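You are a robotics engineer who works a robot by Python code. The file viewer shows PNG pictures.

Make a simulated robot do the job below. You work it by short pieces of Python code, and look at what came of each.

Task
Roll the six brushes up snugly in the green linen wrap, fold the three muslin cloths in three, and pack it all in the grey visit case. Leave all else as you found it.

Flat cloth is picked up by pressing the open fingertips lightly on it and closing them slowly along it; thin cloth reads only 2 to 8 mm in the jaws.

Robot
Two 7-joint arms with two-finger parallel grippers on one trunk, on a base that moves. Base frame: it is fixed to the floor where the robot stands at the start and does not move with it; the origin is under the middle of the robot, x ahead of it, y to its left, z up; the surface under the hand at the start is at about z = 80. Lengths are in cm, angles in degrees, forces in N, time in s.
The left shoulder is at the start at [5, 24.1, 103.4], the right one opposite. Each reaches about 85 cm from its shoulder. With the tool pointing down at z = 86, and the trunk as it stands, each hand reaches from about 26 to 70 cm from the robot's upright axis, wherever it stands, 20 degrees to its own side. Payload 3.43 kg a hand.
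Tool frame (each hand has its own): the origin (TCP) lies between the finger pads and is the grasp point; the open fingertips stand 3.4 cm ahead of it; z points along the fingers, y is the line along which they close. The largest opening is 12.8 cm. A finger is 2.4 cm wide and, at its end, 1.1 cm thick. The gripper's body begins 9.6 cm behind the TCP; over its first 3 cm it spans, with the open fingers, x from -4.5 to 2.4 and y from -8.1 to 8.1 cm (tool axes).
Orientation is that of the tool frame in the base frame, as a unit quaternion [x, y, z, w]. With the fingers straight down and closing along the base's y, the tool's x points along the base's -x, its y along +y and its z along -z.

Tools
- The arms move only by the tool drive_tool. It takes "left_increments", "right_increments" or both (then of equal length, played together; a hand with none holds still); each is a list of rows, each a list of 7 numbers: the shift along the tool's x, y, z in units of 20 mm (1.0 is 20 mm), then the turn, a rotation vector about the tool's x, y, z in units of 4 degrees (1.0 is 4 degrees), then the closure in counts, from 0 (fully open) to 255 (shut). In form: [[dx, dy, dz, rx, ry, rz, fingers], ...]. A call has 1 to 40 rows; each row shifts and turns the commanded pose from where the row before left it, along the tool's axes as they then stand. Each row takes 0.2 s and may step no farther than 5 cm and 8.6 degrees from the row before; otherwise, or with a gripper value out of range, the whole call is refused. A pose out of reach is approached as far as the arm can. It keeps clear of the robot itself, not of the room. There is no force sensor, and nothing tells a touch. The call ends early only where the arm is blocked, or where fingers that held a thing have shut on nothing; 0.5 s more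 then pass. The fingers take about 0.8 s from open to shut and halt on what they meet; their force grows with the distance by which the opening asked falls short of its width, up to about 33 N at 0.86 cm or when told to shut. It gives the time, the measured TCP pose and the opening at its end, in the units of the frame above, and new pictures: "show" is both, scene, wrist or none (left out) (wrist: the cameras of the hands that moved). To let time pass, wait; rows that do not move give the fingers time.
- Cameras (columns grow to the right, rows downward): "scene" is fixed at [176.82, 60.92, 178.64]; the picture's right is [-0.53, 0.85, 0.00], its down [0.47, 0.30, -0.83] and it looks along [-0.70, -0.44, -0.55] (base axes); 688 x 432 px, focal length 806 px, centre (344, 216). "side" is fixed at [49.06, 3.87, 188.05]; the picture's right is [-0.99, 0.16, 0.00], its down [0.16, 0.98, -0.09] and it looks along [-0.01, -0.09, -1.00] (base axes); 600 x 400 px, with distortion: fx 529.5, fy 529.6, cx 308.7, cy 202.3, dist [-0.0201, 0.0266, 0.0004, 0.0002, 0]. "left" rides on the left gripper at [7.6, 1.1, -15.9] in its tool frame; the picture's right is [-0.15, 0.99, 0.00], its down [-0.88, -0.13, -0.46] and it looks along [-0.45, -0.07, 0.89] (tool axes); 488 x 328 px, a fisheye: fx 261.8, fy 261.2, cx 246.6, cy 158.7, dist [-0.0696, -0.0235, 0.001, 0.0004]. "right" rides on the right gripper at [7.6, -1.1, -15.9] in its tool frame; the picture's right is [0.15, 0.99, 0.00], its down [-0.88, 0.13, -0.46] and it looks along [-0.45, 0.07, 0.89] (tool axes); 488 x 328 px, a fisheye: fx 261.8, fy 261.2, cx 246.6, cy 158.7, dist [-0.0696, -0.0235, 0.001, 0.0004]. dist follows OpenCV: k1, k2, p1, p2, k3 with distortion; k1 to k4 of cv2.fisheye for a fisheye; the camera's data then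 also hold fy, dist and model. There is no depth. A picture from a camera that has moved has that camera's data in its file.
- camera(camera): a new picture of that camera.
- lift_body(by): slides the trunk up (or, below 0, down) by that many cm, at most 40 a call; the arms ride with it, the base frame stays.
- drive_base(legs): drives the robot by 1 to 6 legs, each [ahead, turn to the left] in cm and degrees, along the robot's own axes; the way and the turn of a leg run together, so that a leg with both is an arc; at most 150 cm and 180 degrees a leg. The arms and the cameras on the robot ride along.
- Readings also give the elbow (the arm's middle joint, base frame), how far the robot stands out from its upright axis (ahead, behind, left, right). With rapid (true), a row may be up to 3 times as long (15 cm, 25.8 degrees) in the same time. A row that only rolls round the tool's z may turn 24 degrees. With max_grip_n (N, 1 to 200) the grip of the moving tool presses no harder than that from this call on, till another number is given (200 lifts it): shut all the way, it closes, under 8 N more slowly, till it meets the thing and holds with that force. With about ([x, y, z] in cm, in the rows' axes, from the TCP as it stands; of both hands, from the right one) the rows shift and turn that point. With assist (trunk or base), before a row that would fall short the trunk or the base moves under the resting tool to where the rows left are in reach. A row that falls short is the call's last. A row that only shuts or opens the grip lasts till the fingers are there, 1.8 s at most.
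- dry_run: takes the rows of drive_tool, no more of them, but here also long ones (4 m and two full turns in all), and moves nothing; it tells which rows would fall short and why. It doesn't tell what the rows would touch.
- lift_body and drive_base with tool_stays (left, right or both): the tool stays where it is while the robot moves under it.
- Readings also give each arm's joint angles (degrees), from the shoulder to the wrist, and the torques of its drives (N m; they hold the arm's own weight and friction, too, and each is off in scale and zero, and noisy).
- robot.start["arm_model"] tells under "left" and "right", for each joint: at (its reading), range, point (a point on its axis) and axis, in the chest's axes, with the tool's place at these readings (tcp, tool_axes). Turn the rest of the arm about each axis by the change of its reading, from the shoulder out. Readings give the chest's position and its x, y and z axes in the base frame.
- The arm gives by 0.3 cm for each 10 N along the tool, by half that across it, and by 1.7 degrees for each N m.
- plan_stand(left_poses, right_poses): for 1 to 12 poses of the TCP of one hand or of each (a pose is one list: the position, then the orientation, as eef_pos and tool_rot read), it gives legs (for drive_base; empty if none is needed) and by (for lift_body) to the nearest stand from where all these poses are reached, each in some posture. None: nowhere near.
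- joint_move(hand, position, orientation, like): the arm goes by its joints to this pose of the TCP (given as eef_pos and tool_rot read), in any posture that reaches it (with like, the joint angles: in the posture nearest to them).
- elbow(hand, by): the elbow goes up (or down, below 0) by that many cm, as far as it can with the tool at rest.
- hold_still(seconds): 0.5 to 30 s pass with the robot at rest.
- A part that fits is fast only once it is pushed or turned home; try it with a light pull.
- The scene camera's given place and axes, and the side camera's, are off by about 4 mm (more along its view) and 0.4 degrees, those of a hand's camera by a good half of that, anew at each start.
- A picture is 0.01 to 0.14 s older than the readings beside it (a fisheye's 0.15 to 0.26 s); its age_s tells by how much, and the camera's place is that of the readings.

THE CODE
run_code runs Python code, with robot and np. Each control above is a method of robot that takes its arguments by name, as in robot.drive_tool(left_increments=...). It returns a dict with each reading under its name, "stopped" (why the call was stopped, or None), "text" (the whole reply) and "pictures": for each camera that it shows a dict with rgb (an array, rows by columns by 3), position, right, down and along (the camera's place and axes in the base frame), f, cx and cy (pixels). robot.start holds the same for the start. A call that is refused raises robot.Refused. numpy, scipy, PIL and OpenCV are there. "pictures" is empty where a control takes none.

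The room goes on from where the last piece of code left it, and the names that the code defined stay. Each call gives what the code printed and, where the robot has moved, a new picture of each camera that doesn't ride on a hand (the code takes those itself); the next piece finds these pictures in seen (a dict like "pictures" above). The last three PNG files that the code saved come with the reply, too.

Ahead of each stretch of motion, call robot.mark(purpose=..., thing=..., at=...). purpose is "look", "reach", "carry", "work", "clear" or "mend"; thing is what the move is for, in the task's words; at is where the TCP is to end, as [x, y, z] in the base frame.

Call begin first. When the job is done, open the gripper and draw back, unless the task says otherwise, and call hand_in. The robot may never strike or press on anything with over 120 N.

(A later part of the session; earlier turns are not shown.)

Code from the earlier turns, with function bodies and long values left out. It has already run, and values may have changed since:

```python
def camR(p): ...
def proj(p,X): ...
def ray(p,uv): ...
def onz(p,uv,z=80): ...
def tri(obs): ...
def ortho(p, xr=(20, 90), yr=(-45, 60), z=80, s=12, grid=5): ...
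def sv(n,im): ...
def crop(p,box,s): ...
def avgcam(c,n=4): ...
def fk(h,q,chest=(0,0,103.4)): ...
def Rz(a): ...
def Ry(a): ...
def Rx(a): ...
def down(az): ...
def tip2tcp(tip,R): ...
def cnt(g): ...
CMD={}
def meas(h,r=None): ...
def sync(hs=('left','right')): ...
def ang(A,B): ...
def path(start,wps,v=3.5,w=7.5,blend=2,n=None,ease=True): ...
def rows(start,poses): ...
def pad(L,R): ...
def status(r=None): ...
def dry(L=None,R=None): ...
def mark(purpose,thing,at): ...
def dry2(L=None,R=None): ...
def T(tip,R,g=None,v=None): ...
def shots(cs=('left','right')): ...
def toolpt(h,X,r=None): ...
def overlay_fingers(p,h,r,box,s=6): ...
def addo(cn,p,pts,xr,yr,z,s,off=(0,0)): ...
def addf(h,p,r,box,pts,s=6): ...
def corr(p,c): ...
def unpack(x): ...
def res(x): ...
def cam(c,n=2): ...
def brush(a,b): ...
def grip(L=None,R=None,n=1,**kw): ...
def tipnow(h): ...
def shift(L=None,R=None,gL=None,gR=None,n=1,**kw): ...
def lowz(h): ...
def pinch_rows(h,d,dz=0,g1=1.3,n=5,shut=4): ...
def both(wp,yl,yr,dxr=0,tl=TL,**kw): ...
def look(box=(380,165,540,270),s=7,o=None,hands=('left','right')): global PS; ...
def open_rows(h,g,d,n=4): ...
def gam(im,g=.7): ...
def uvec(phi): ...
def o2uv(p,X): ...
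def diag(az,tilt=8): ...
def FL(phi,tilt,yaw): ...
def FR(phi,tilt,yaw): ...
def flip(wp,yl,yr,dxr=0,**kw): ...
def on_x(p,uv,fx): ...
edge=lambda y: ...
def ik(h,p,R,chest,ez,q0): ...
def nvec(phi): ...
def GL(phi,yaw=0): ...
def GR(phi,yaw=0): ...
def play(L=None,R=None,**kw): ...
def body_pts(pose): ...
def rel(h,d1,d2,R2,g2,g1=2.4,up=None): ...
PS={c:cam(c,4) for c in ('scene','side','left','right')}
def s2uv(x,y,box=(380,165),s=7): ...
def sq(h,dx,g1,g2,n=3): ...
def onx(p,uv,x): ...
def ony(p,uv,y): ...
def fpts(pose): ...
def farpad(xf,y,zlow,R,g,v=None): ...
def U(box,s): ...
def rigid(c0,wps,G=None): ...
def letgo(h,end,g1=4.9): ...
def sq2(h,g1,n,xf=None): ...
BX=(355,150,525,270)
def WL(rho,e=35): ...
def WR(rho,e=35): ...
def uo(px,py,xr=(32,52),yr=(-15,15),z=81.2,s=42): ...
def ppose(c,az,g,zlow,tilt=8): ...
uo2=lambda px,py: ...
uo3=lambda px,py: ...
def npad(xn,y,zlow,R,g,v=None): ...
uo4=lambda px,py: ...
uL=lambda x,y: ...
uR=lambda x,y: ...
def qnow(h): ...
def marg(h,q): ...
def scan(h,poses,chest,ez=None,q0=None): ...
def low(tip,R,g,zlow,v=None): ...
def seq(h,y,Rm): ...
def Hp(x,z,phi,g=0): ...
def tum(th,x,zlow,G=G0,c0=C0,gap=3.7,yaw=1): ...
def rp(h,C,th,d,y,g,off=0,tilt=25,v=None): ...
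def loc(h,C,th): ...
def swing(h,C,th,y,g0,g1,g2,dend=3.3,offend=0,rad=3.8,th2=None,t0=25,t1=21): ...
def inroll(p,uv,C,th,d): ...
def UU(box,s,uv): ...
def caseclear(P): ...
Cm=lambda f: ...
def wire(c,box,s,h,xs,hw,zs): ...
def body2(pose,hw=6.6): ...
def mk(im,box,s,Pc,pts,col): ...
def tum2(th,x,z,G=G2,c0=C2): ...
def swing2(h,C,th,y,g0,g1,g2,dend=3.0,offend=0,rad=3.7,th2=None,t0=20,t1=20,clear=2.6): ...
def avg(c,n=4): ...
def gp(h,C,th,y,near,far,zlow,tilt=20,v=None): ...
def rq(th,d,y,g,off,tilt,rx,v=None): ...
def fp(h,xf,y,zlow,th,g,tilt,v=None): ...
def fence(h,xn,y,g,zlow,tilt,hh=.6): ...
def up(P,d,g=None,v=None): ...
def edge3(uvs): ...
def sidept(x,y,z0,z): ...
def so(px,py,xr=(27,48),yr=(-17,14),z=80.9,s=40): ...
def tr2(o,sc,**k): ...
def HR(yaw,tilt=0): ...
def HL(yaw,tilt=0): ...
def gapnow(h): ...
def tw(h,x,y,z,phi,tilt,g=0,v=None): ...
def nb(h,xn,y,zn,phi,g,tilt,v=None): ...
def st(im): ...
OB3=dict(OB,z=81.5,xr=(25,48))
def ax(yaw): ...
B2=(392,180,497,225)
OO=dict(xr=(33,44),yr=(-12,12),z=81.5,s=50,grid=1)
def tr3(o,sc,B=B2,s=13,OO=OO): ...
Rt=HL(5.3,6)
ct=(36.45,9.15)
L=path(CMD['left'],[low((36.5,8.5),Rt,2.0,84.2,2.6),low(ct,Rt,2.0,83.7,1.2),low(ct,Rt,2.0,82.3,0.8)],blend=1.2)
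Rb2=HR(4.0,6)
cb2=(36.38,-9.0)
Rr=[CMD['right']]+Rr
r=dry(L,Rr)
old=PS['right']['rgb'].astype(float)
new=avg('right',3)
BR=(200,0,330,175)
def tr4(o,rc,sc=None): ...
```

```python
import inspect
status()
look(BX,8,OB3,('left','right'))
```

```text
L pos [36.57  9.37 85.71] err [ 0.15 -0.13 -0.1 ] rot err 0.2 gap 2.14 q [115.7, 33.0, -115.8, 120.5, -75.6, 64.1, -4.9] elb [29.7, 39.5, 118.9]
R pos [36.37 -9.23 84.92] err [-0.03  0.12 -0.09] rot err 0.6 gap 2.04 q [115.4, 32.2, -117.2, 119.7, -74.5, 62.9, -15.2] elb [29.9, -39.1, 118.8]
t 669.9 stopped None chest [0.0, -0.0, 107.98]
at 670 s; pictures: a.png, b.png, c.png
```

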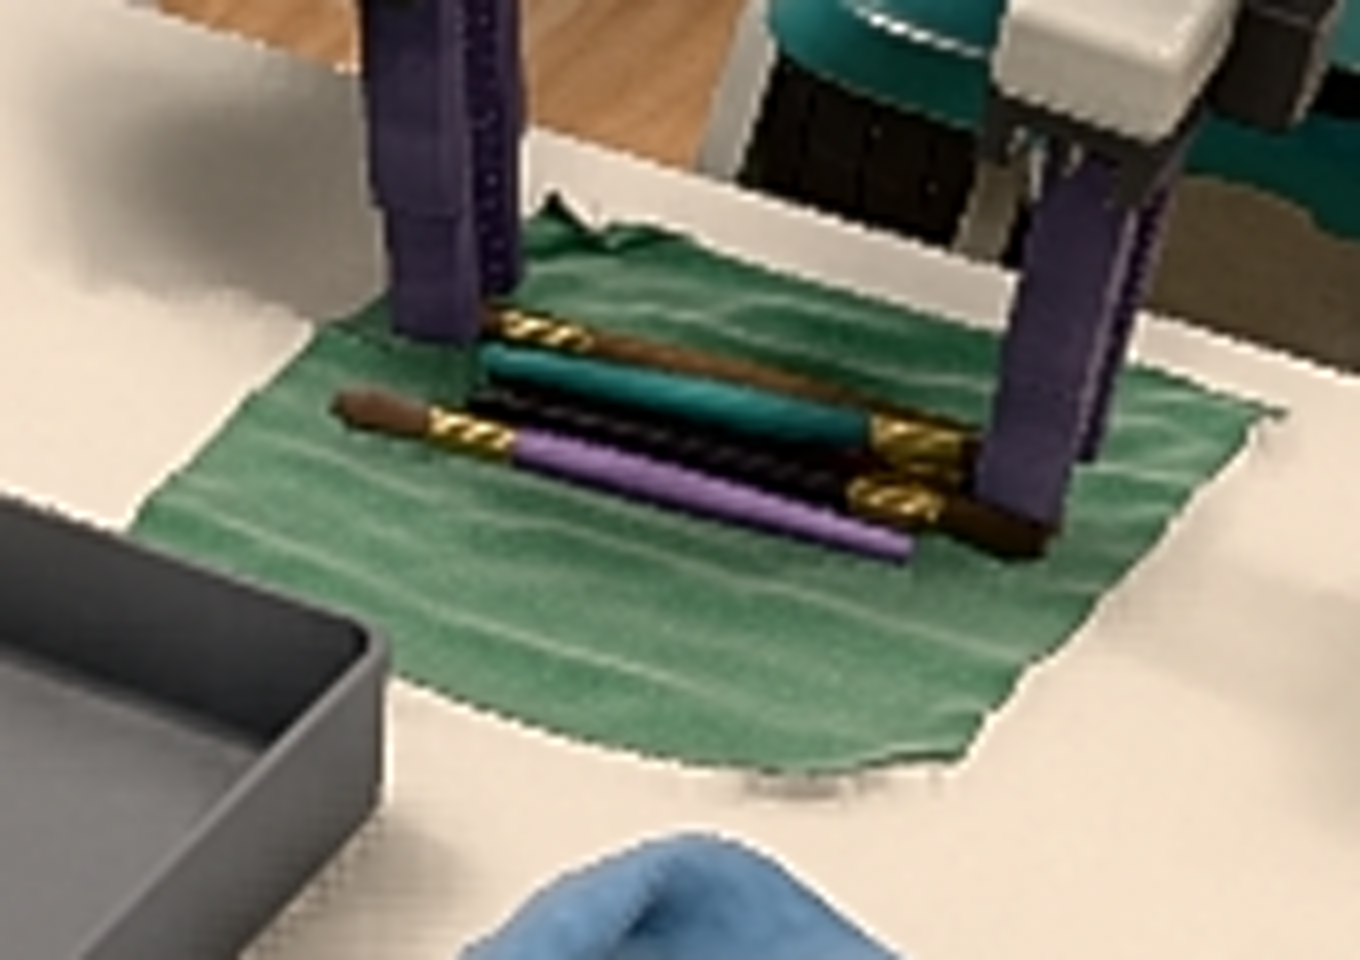

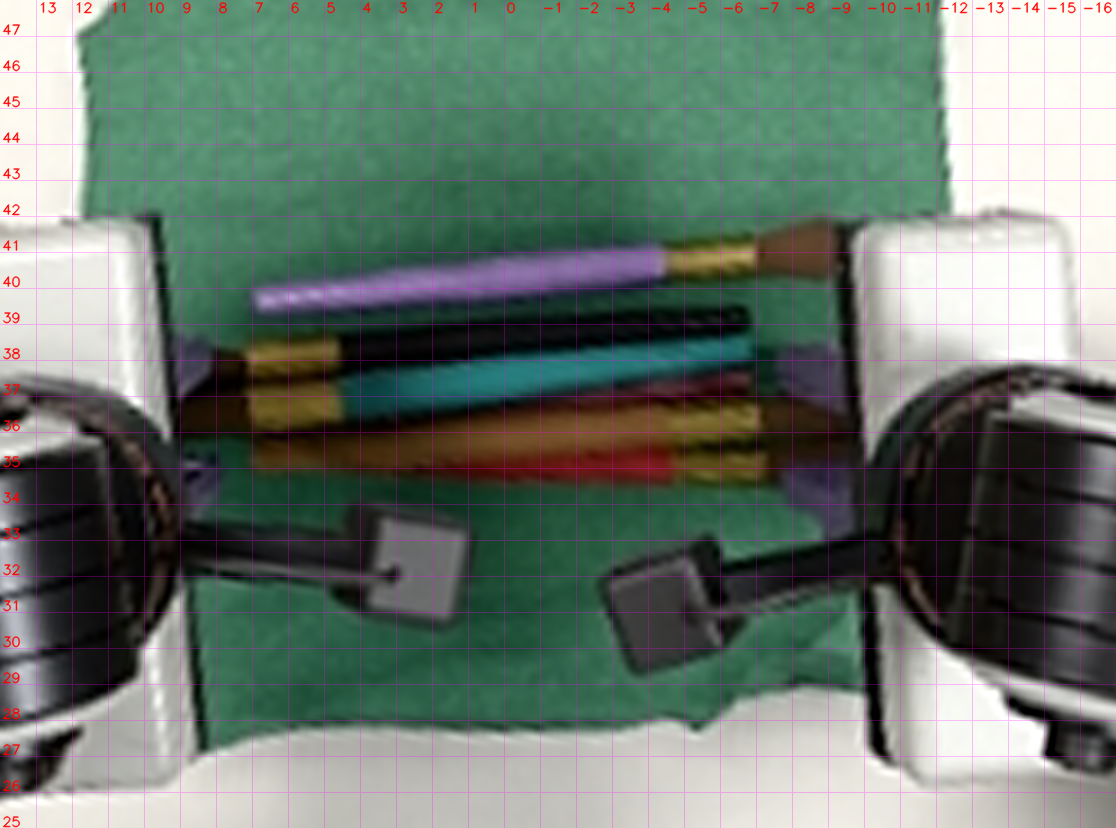

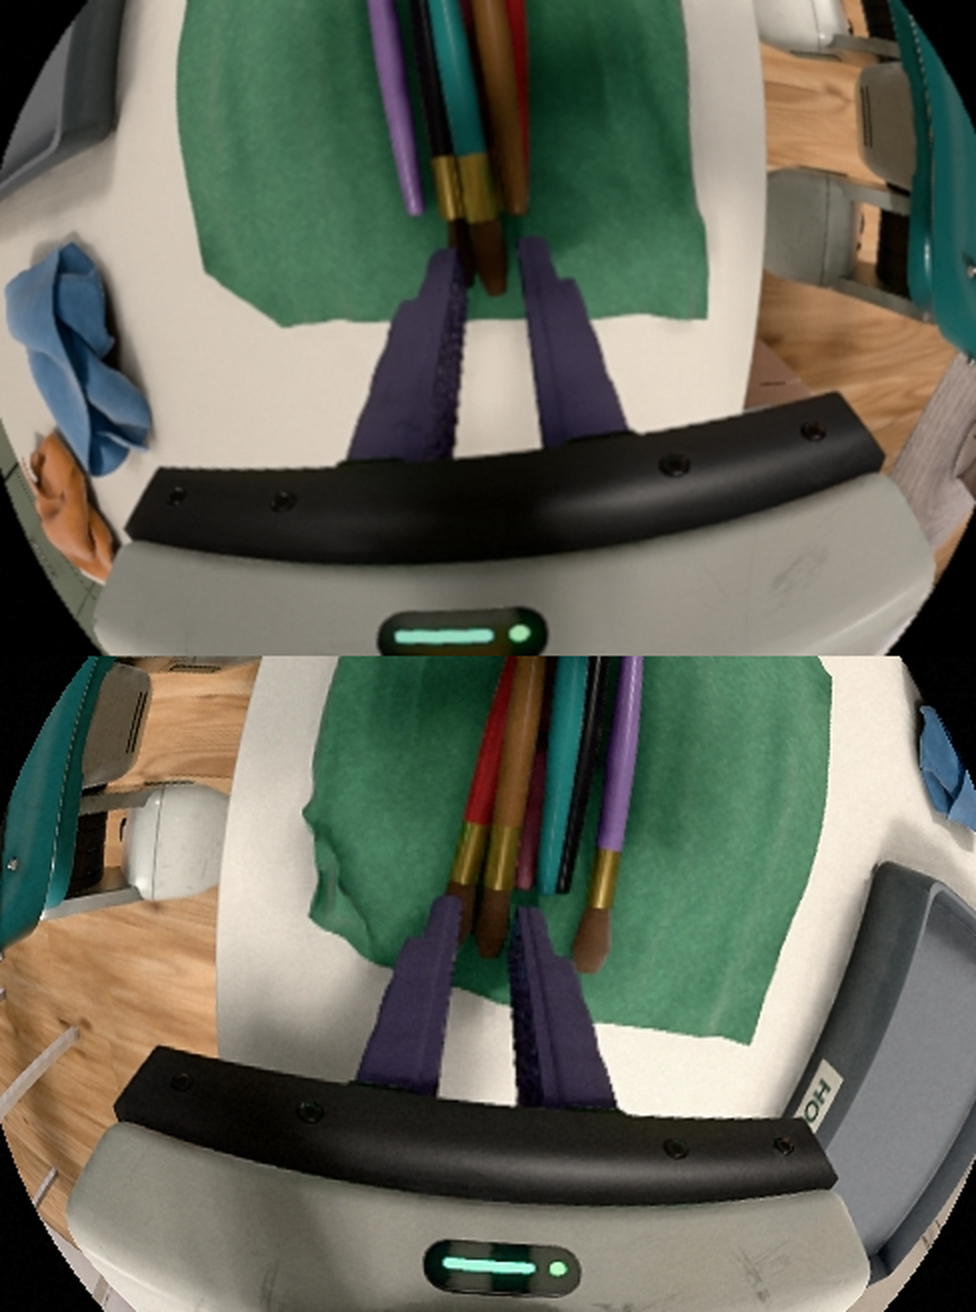

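```python
mark('reach','brushes',CMD['left'][0])
r=grip(0,0,n=2,max_grip_n=8); status()
look(BX,8,OB3,('left','right'))
def zoomh(h,box=(170,0,330,160),s=5): return np.asarray(crop(PS[h],box,s))
sv('c.png',np.hstack([zoomh('left',(170,40,330,200),4),zoomh('right',(170,40,330,200),4)]))
```

```text
L pos [36.58  9.36 85.72] err [ 0.16 -0.14 -0.09] rot err 0.1 gap 1.24 q [115.8, 33.0, -115.8, 120.5, -75.6, 64.1, -4.8] elb [29.7, 39.5, 118.9]
R pos [36.35 -9.23 84.93] err [-0.05  0.12 -0.08] rot err 0.7 gap 1.41 q [115.4, 32.2, -117.2, 119.7, -74.5, 62.9, -15.2] elb [29.9, -39.1, 118.8]
t 671.4 stopped None chest [0.0, -0.0, 107.98]
wall 7 s, rows 2
L pos [36.58  9.36 85.72] err [ 0.16 -0.14 -0.09] rot err 0.1 gap 1.24 q [115.8, 33.0, -115.8, 120.5, -75.6, 64.1, -4.8] elb [29.7, 39.5, 118.9]
R pos [36.35 -9.23 84.93] err [-0.05  0.12 -0.08] rot err 0.7 gap 1.41 q [115.4, 32.2, -117.2, 119.7, -74.5, 62.9, -15.2] elb [29.9, -39.1, 118.8]
t 671.4 stopped None chest [0.0, -0.0, 107.98]
at 671 s; pictures: scene, side, a.png, b.png, c.png
```

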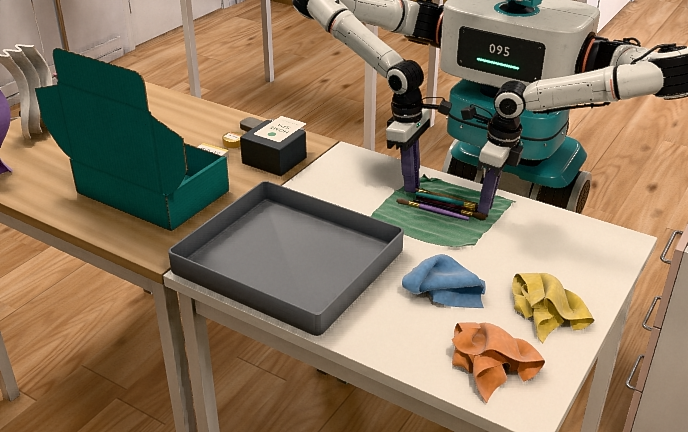

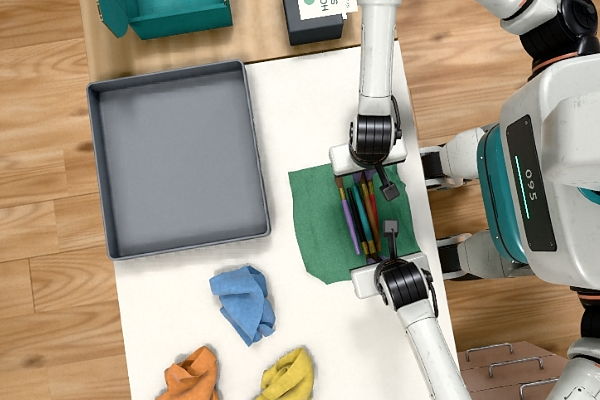

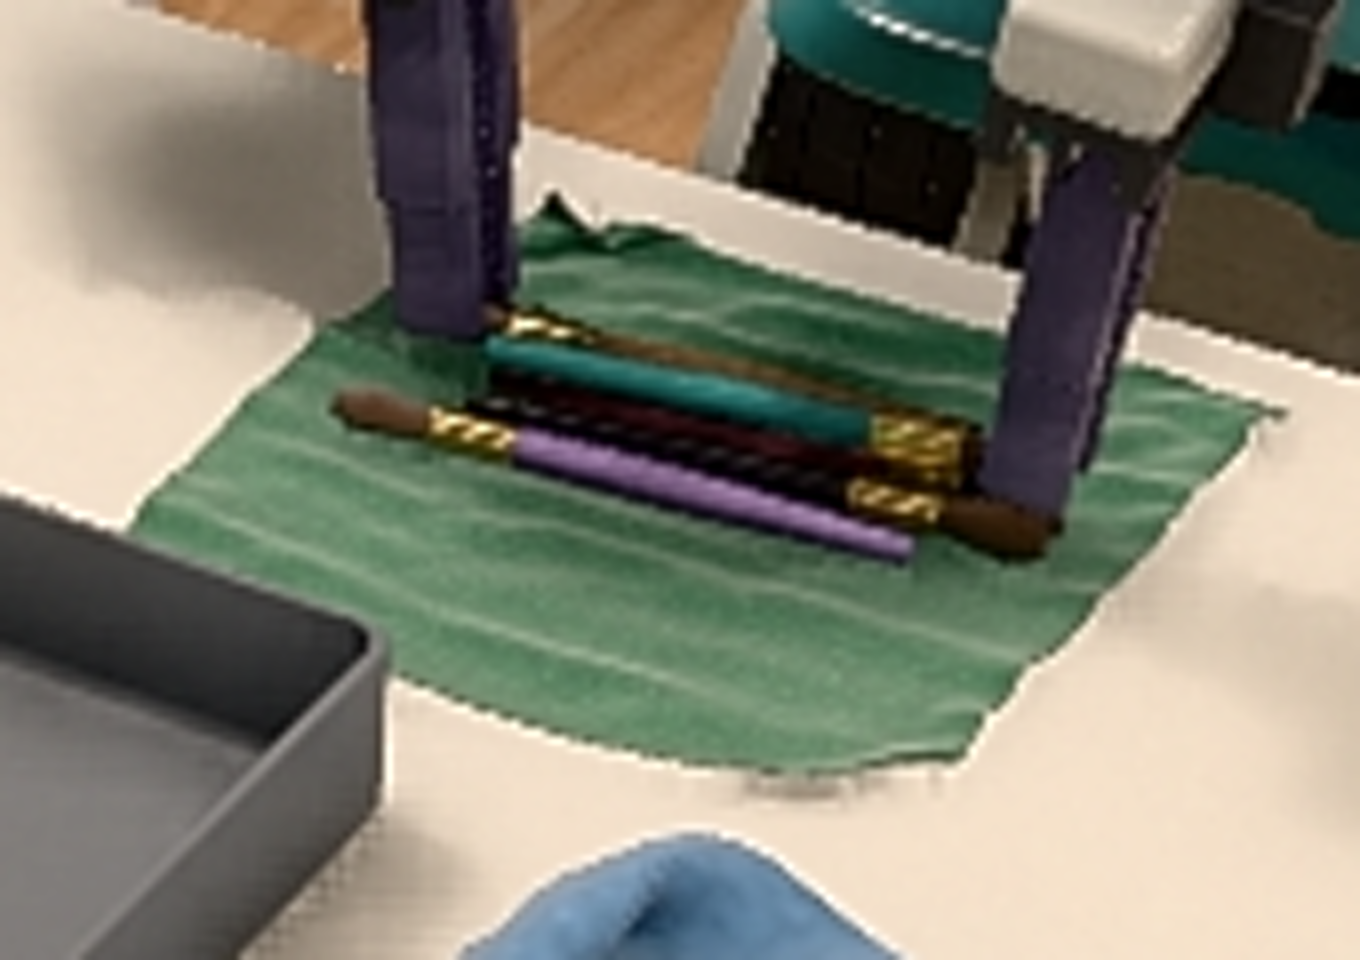

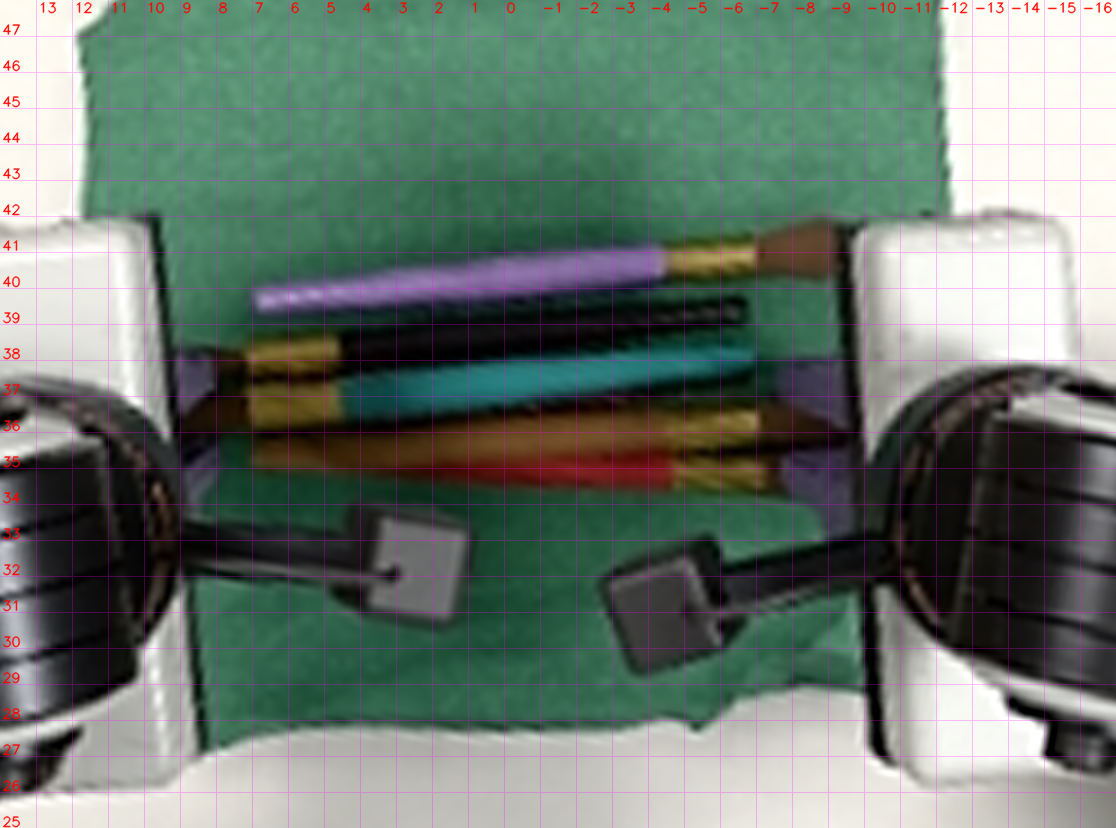

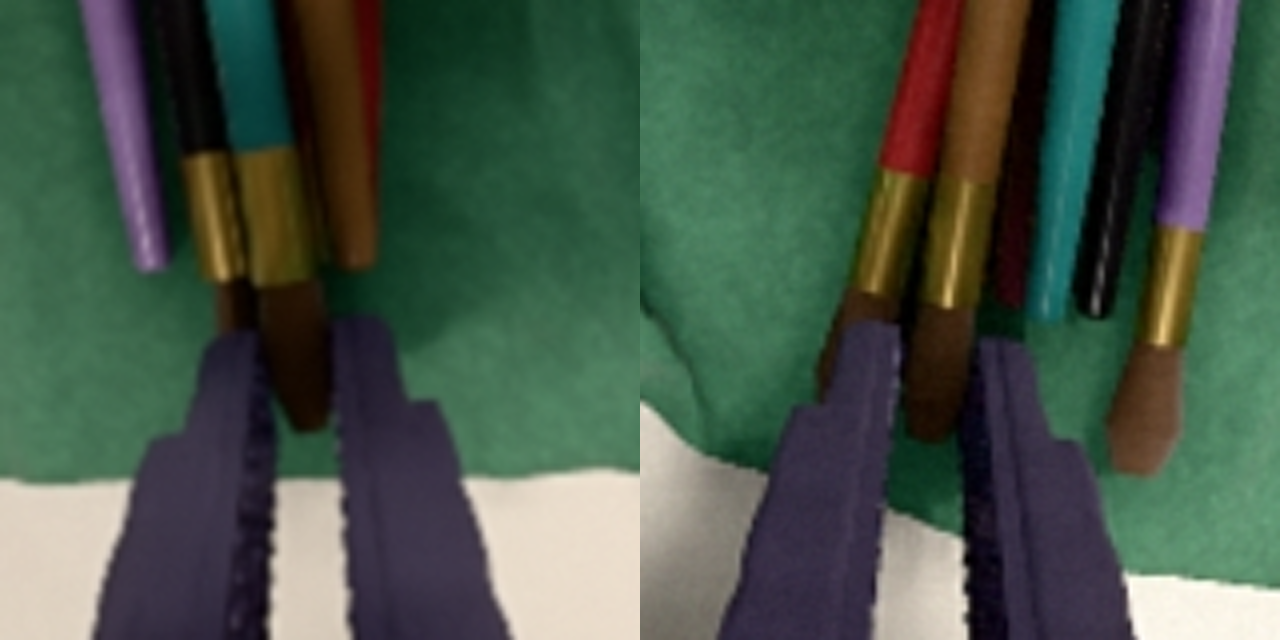

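```python
L0=CMD['left'];R0=CMD['right']
def rig(P,d,dyaw=0,g=None,v=None):
    tip=P[0]+3.4*P[1][:,2]; R=Rz(dyaw)@P[1]
    return T(tip+np.array(d,float),R,P[2] if g is None else g,v)
Lw=[rig(L0,(0.05,-.3,.2),0,v=.3),rig(L0,(0.55,-1.8,.15),-.4,v=.7),rig(L0,(0.75,-3.1,-.1),-.7,v=.7),rig(L0,(0.75,-3.1,-.45),-.7,v=.3)]
Rw=[rig(R0,(0.05,-.6,.45),0,v=.6),rig(R0,(0.0,-3.0,.6),-1.5,v=.9),rig(R0,(-.3,-3.0,.6),-4.0,v=.15)]
Lp=path(L0,Lw,blend=1); Rp=path(R0,Rw,blend=1,n=len(Lp))
print(len(Lp)); r=dry(Lp,Rp); print(r['text'][:300])
if 'every row' in r['text']:
    mark('carry','brushes',Lp[-1][0]); play(Lp,Rp)
    look(BX,8,OB3,('left','right'))
    sv('c.png',np.hstack([zoomh('left',(170,20,330,180),4),zoomh('right',(170,20,330,180),4)]))
```

```text
8
8 rows; every row is in reach
every row is in reach
L pos [37.33  6.21 85.56] err [ 0.16 -0.19  0.2 ] rot err 0.3 gap 1.24 q [114.1, 26.8, -113.9, 115.9, -74.7, 64.2, -3.5] elb [31.3, 36.5, 118.8]
R pos [ 35.97 -12.27  85.56] err [-0.11  0.09 -0.05] rot err 0.5 gap 1.41 q [118.5, 38.1, -119.5, 123.1, -74.4, 63.4, -14.2] elb [27.9, -41.9, 119.2]
t 673.3 stopped None chest [-0.04, -0.01, 107.88]
wall 7 s, rows 8
at 673 s; pictures: scene, side, a.png, b.png, c.png
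```

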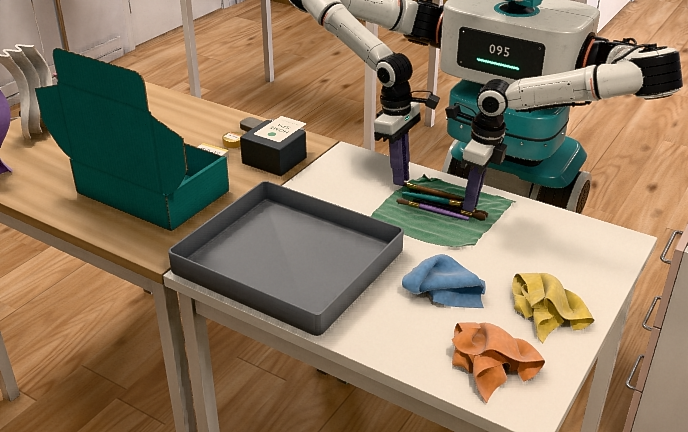

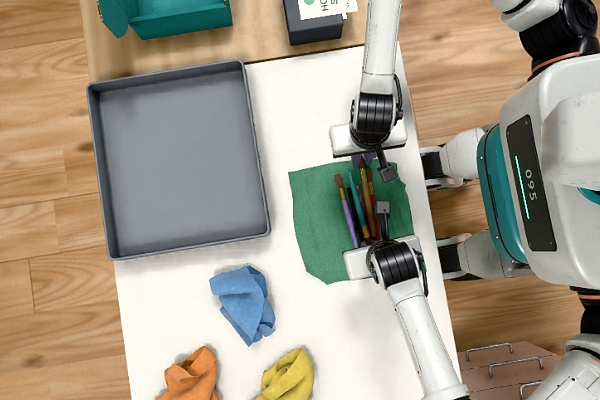

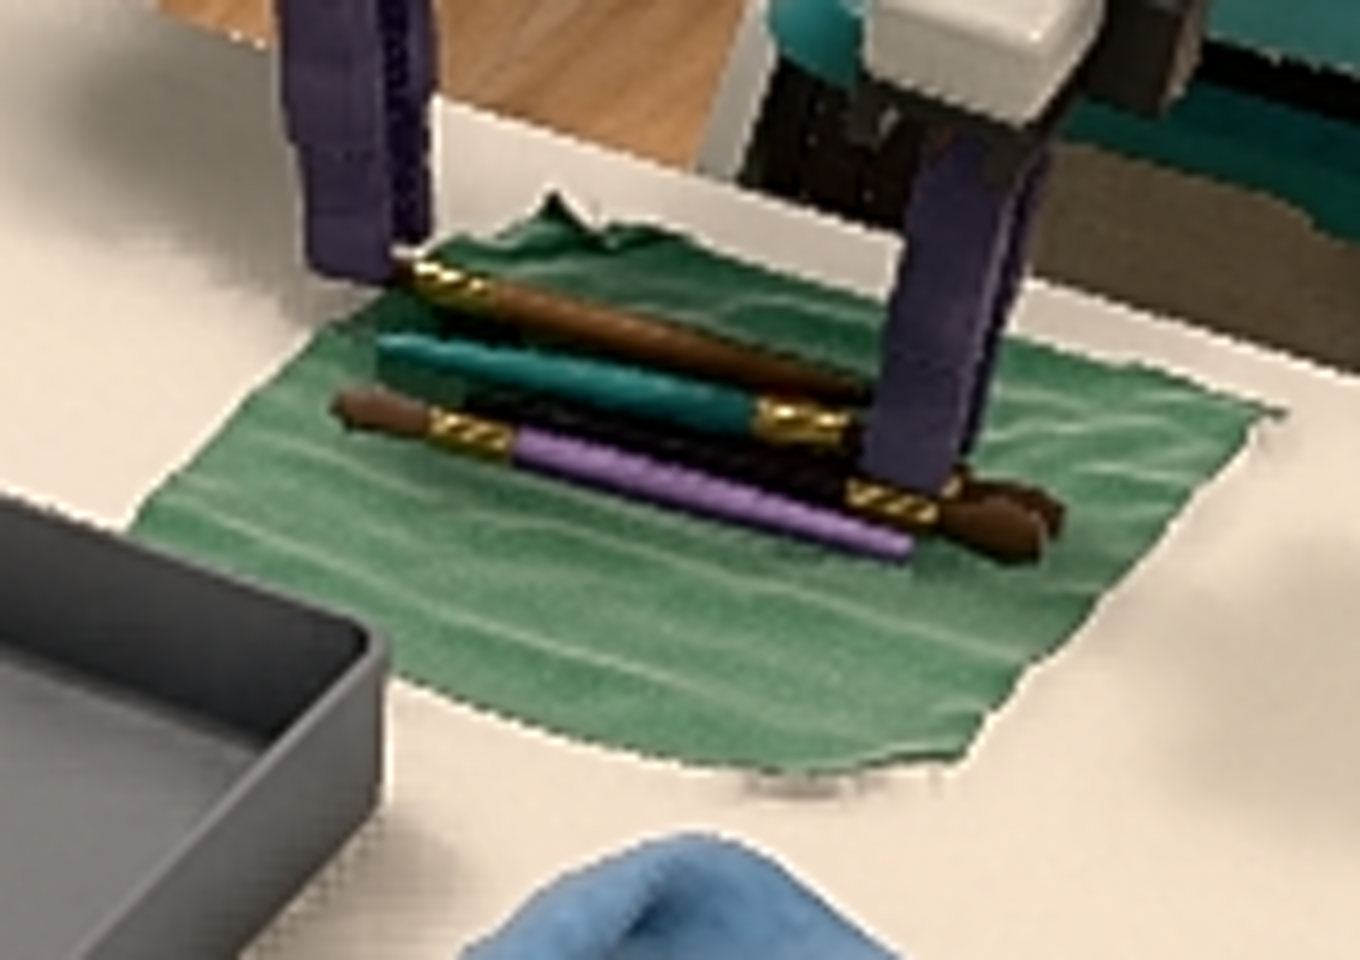

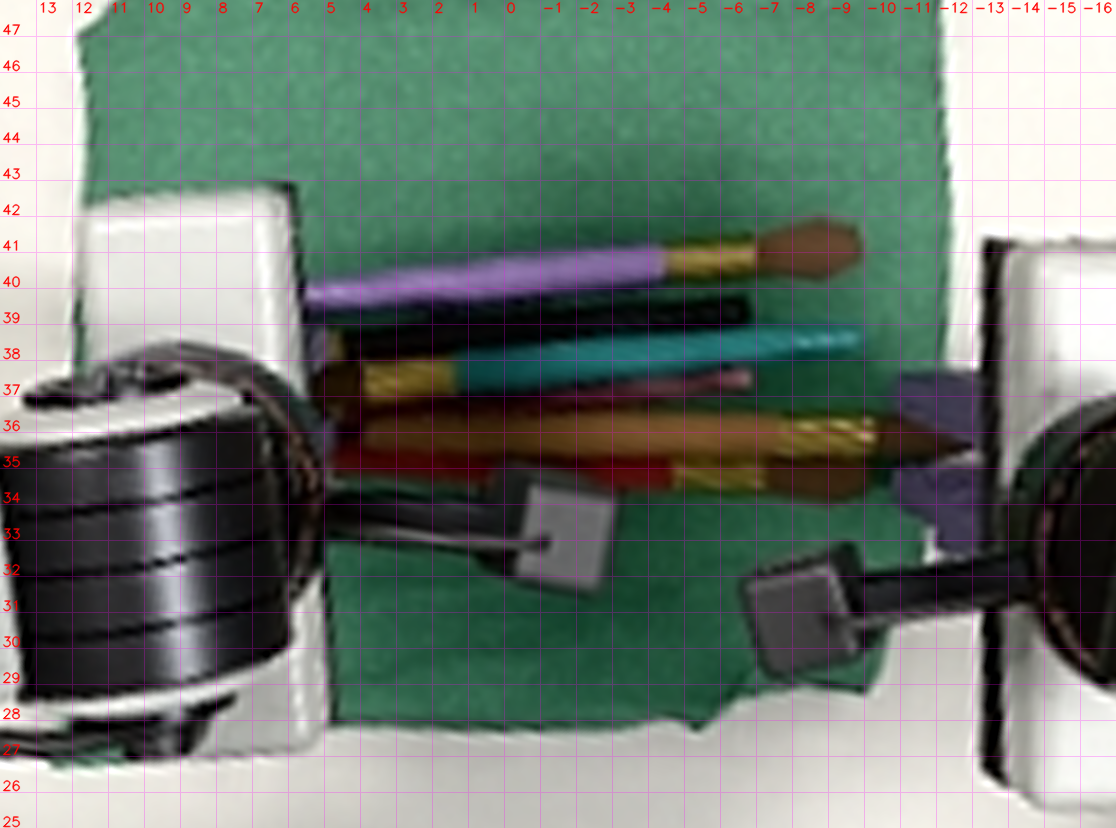

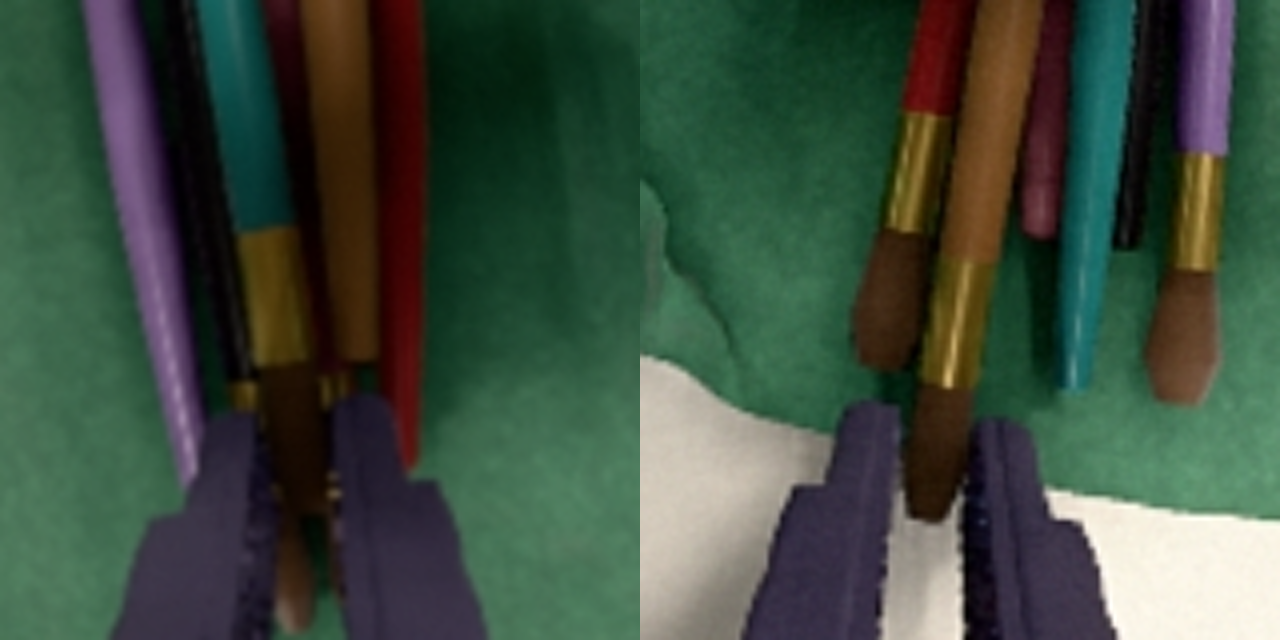

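```python
L0=CMD['left']
Pc=low((37.4,4.9),HL(2,14),7.0,80.5)
Lw=[up(L0,(-.05,0,.1),2.0,v=.06),up(L0,(0,0,.3),4.0,v=.15),up(low((37.4,5.3),HL(3,11),7.0,82.2),(0,0,0),v=.6),Pc+(.8,)]
Lp=path(L0,Lw,blend=1)
print(len(Lp),[round(fpts(p)[:,2].min(),2) for p in Lp],[round(p[2],1) for p in Lp]); r=dry(Lp,None); print(r['text'][:300])
if 'every row' in r['text']:
    mark('reach','brushes',Lp[-1][0]); play(Lp,None)
    look(BX,8,OB3,('left','right'))
    sv('c.png',np.hstack([zoomh('left',(170,20,330,180),4),zoomh('right',(170,20,330,180),4)]))
```

```text
8 [np.float64(81.87), np.float64(81.92), np.float64(82.0), np.float64(82.13), np.float64(82.11), np.float64(81.52), np.float64(80.81), np.float64(80.5)] [np.float64(0.5), np.float64(1.4), np.float64(2.5), np.float64(4.0), np.float64(6.4), np.float64(7.0), np.float64(7.0), np.float64(7.0)]
8 rows; every row is in reach
every row is in reach
L pos [37.77  5.62 84.66] err [ 0.4  -0.1   0.57] rot err 1.4 gap 7.06 q [110.9, 32.1, -113.7, 118.6, -79.2, 57.5, -6.9] elb [30.7, 39.0, 116.9]
R pos [ 35.97 -12.25  85.55] err [-0.11  0.11 -0.06] rot err 0.5 gap 1.41 q [118.4, 38.1, -119.5, 123.1, -74.5, 63.4, -14.3] elb [27.9, -41.9, 119.1]
t 675.6 stopped None chest [-0.06, 0.02, 107.88]
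wall 16 s, rows 8
at 677 s; pictures: scene, side, a.png, b.png, c.png
```

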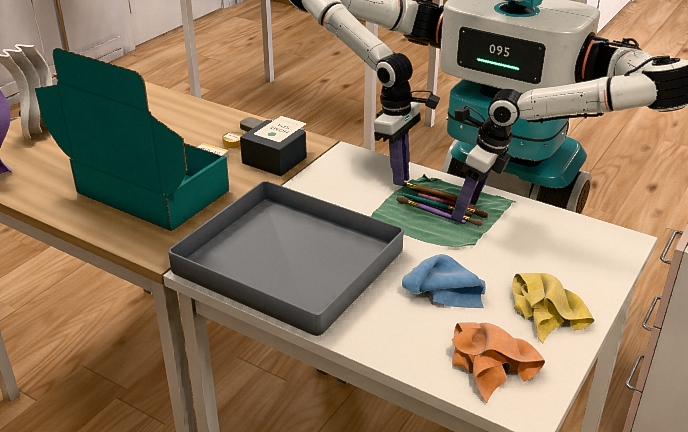

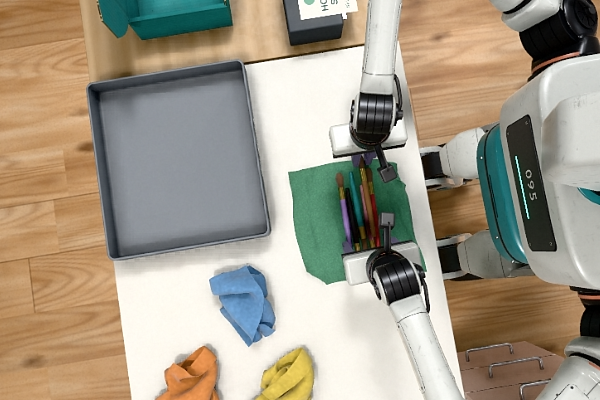

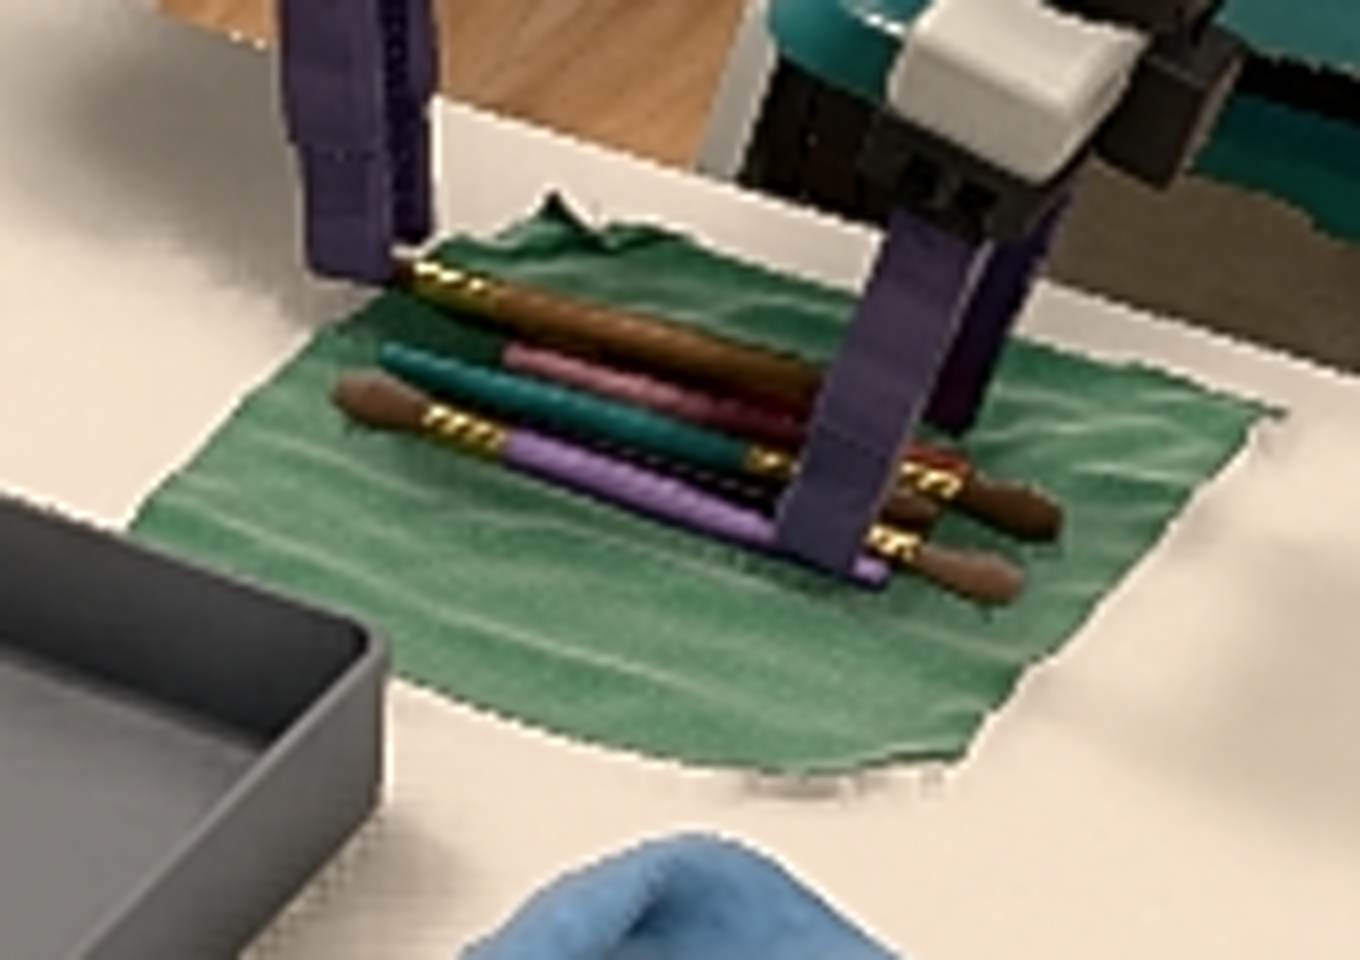

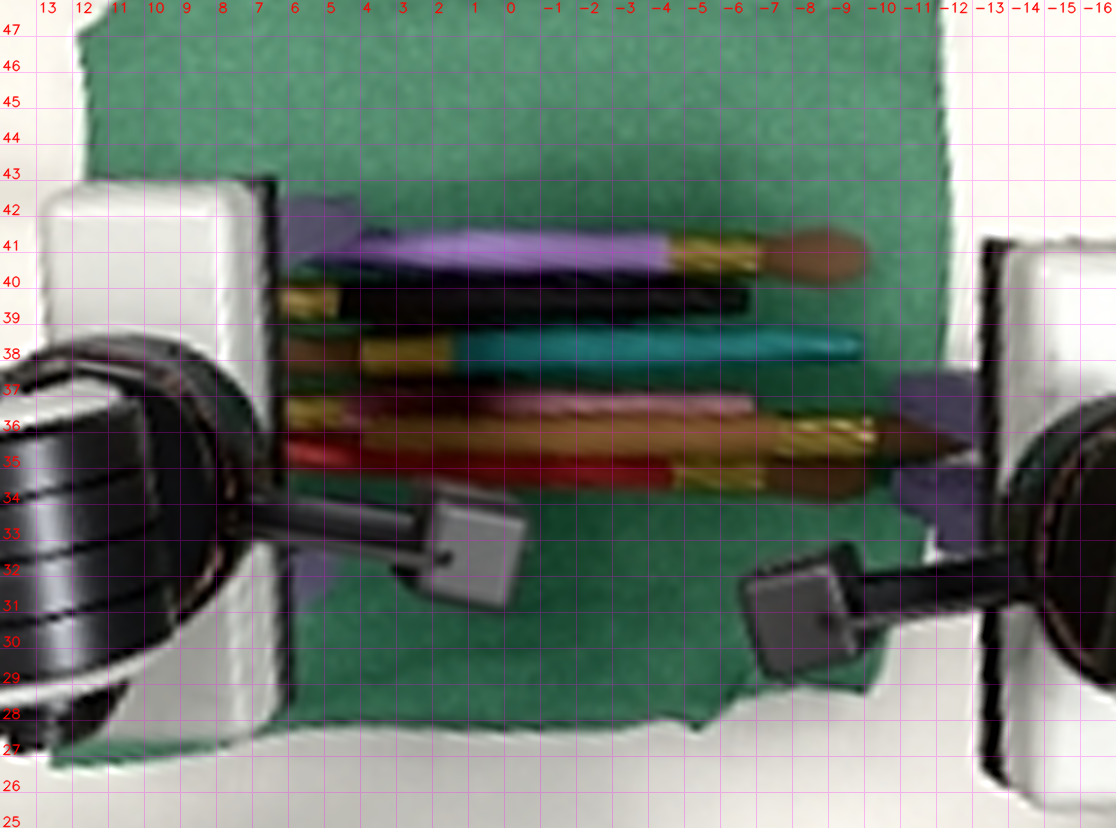

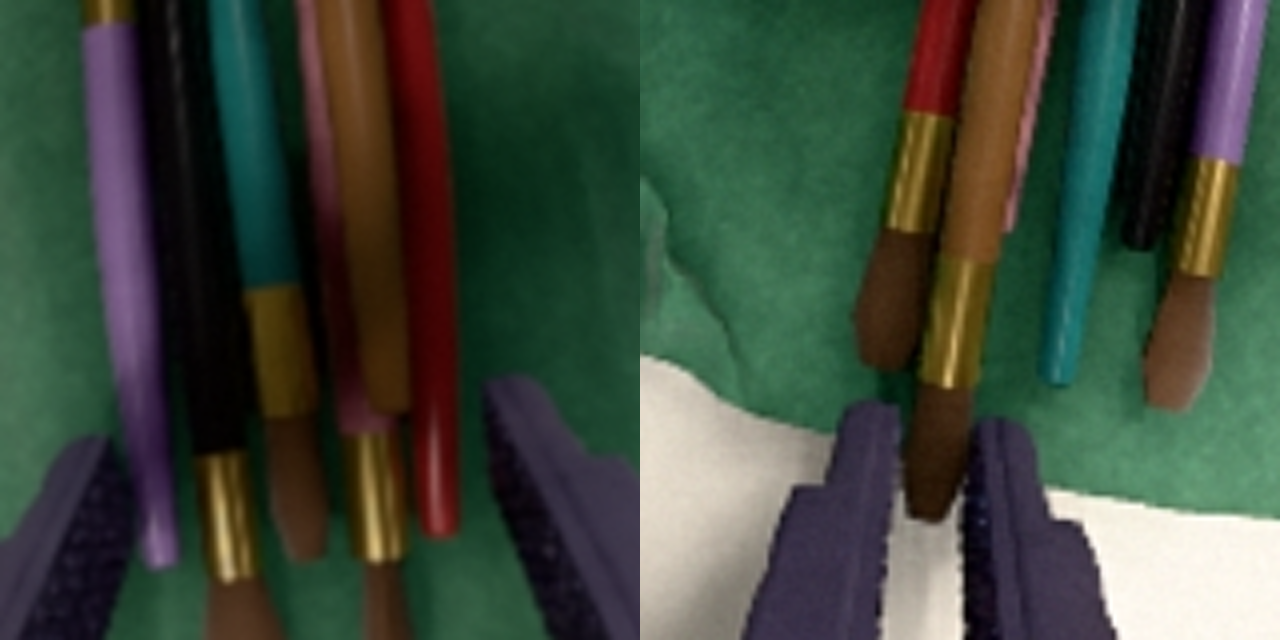

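```python
L0=CMD['left']
Lw=[low((37.55,4.9),HL(2,14),7.0,81.75,v=.6),low((38.2,4.6),HL(0,14),8.8,81.8,v=.3)]
Lp=path(L0,Lw,blend=1)
r=dry(Lp,None); print(r['text'][:100])
mark('mend','brushes',Lp[-1][0]); play(Lp,None)
look(BX,8,OB3,('left','right'))
sv('c.png',np.hstack([zoomh('left',(150,20,350,220),3),zoomh('right',(150,20,350,220),3)]))
```

```text
6 rows; every row is in reach
every row is in reach
L pos [38.34  5.3  85.26] err [ 0.14 -0.12 -0.13] rot err 0.4 gap 8.82 q [110.9, 31.4, -112.9, 115.6, -75.2, 58.7, -12.2] elb [30.9, 38.7, 116.9]
R pos [ 36.   -12.26  85.57] err [-0.08  0.1  -0.04] rot err 0.5 gap 1.41 q [118.5, 38.1, -119.4, 123.1, -74.4, 63.5, -14.3] elb [27.9, -41.9, 119.2]
t 679.2 stopped None chest [-0.0, 0.01, 107.89]
wall 12 s, rows 6
at 679 s; pictures: scene, side, a.png, b.png, c.png
```

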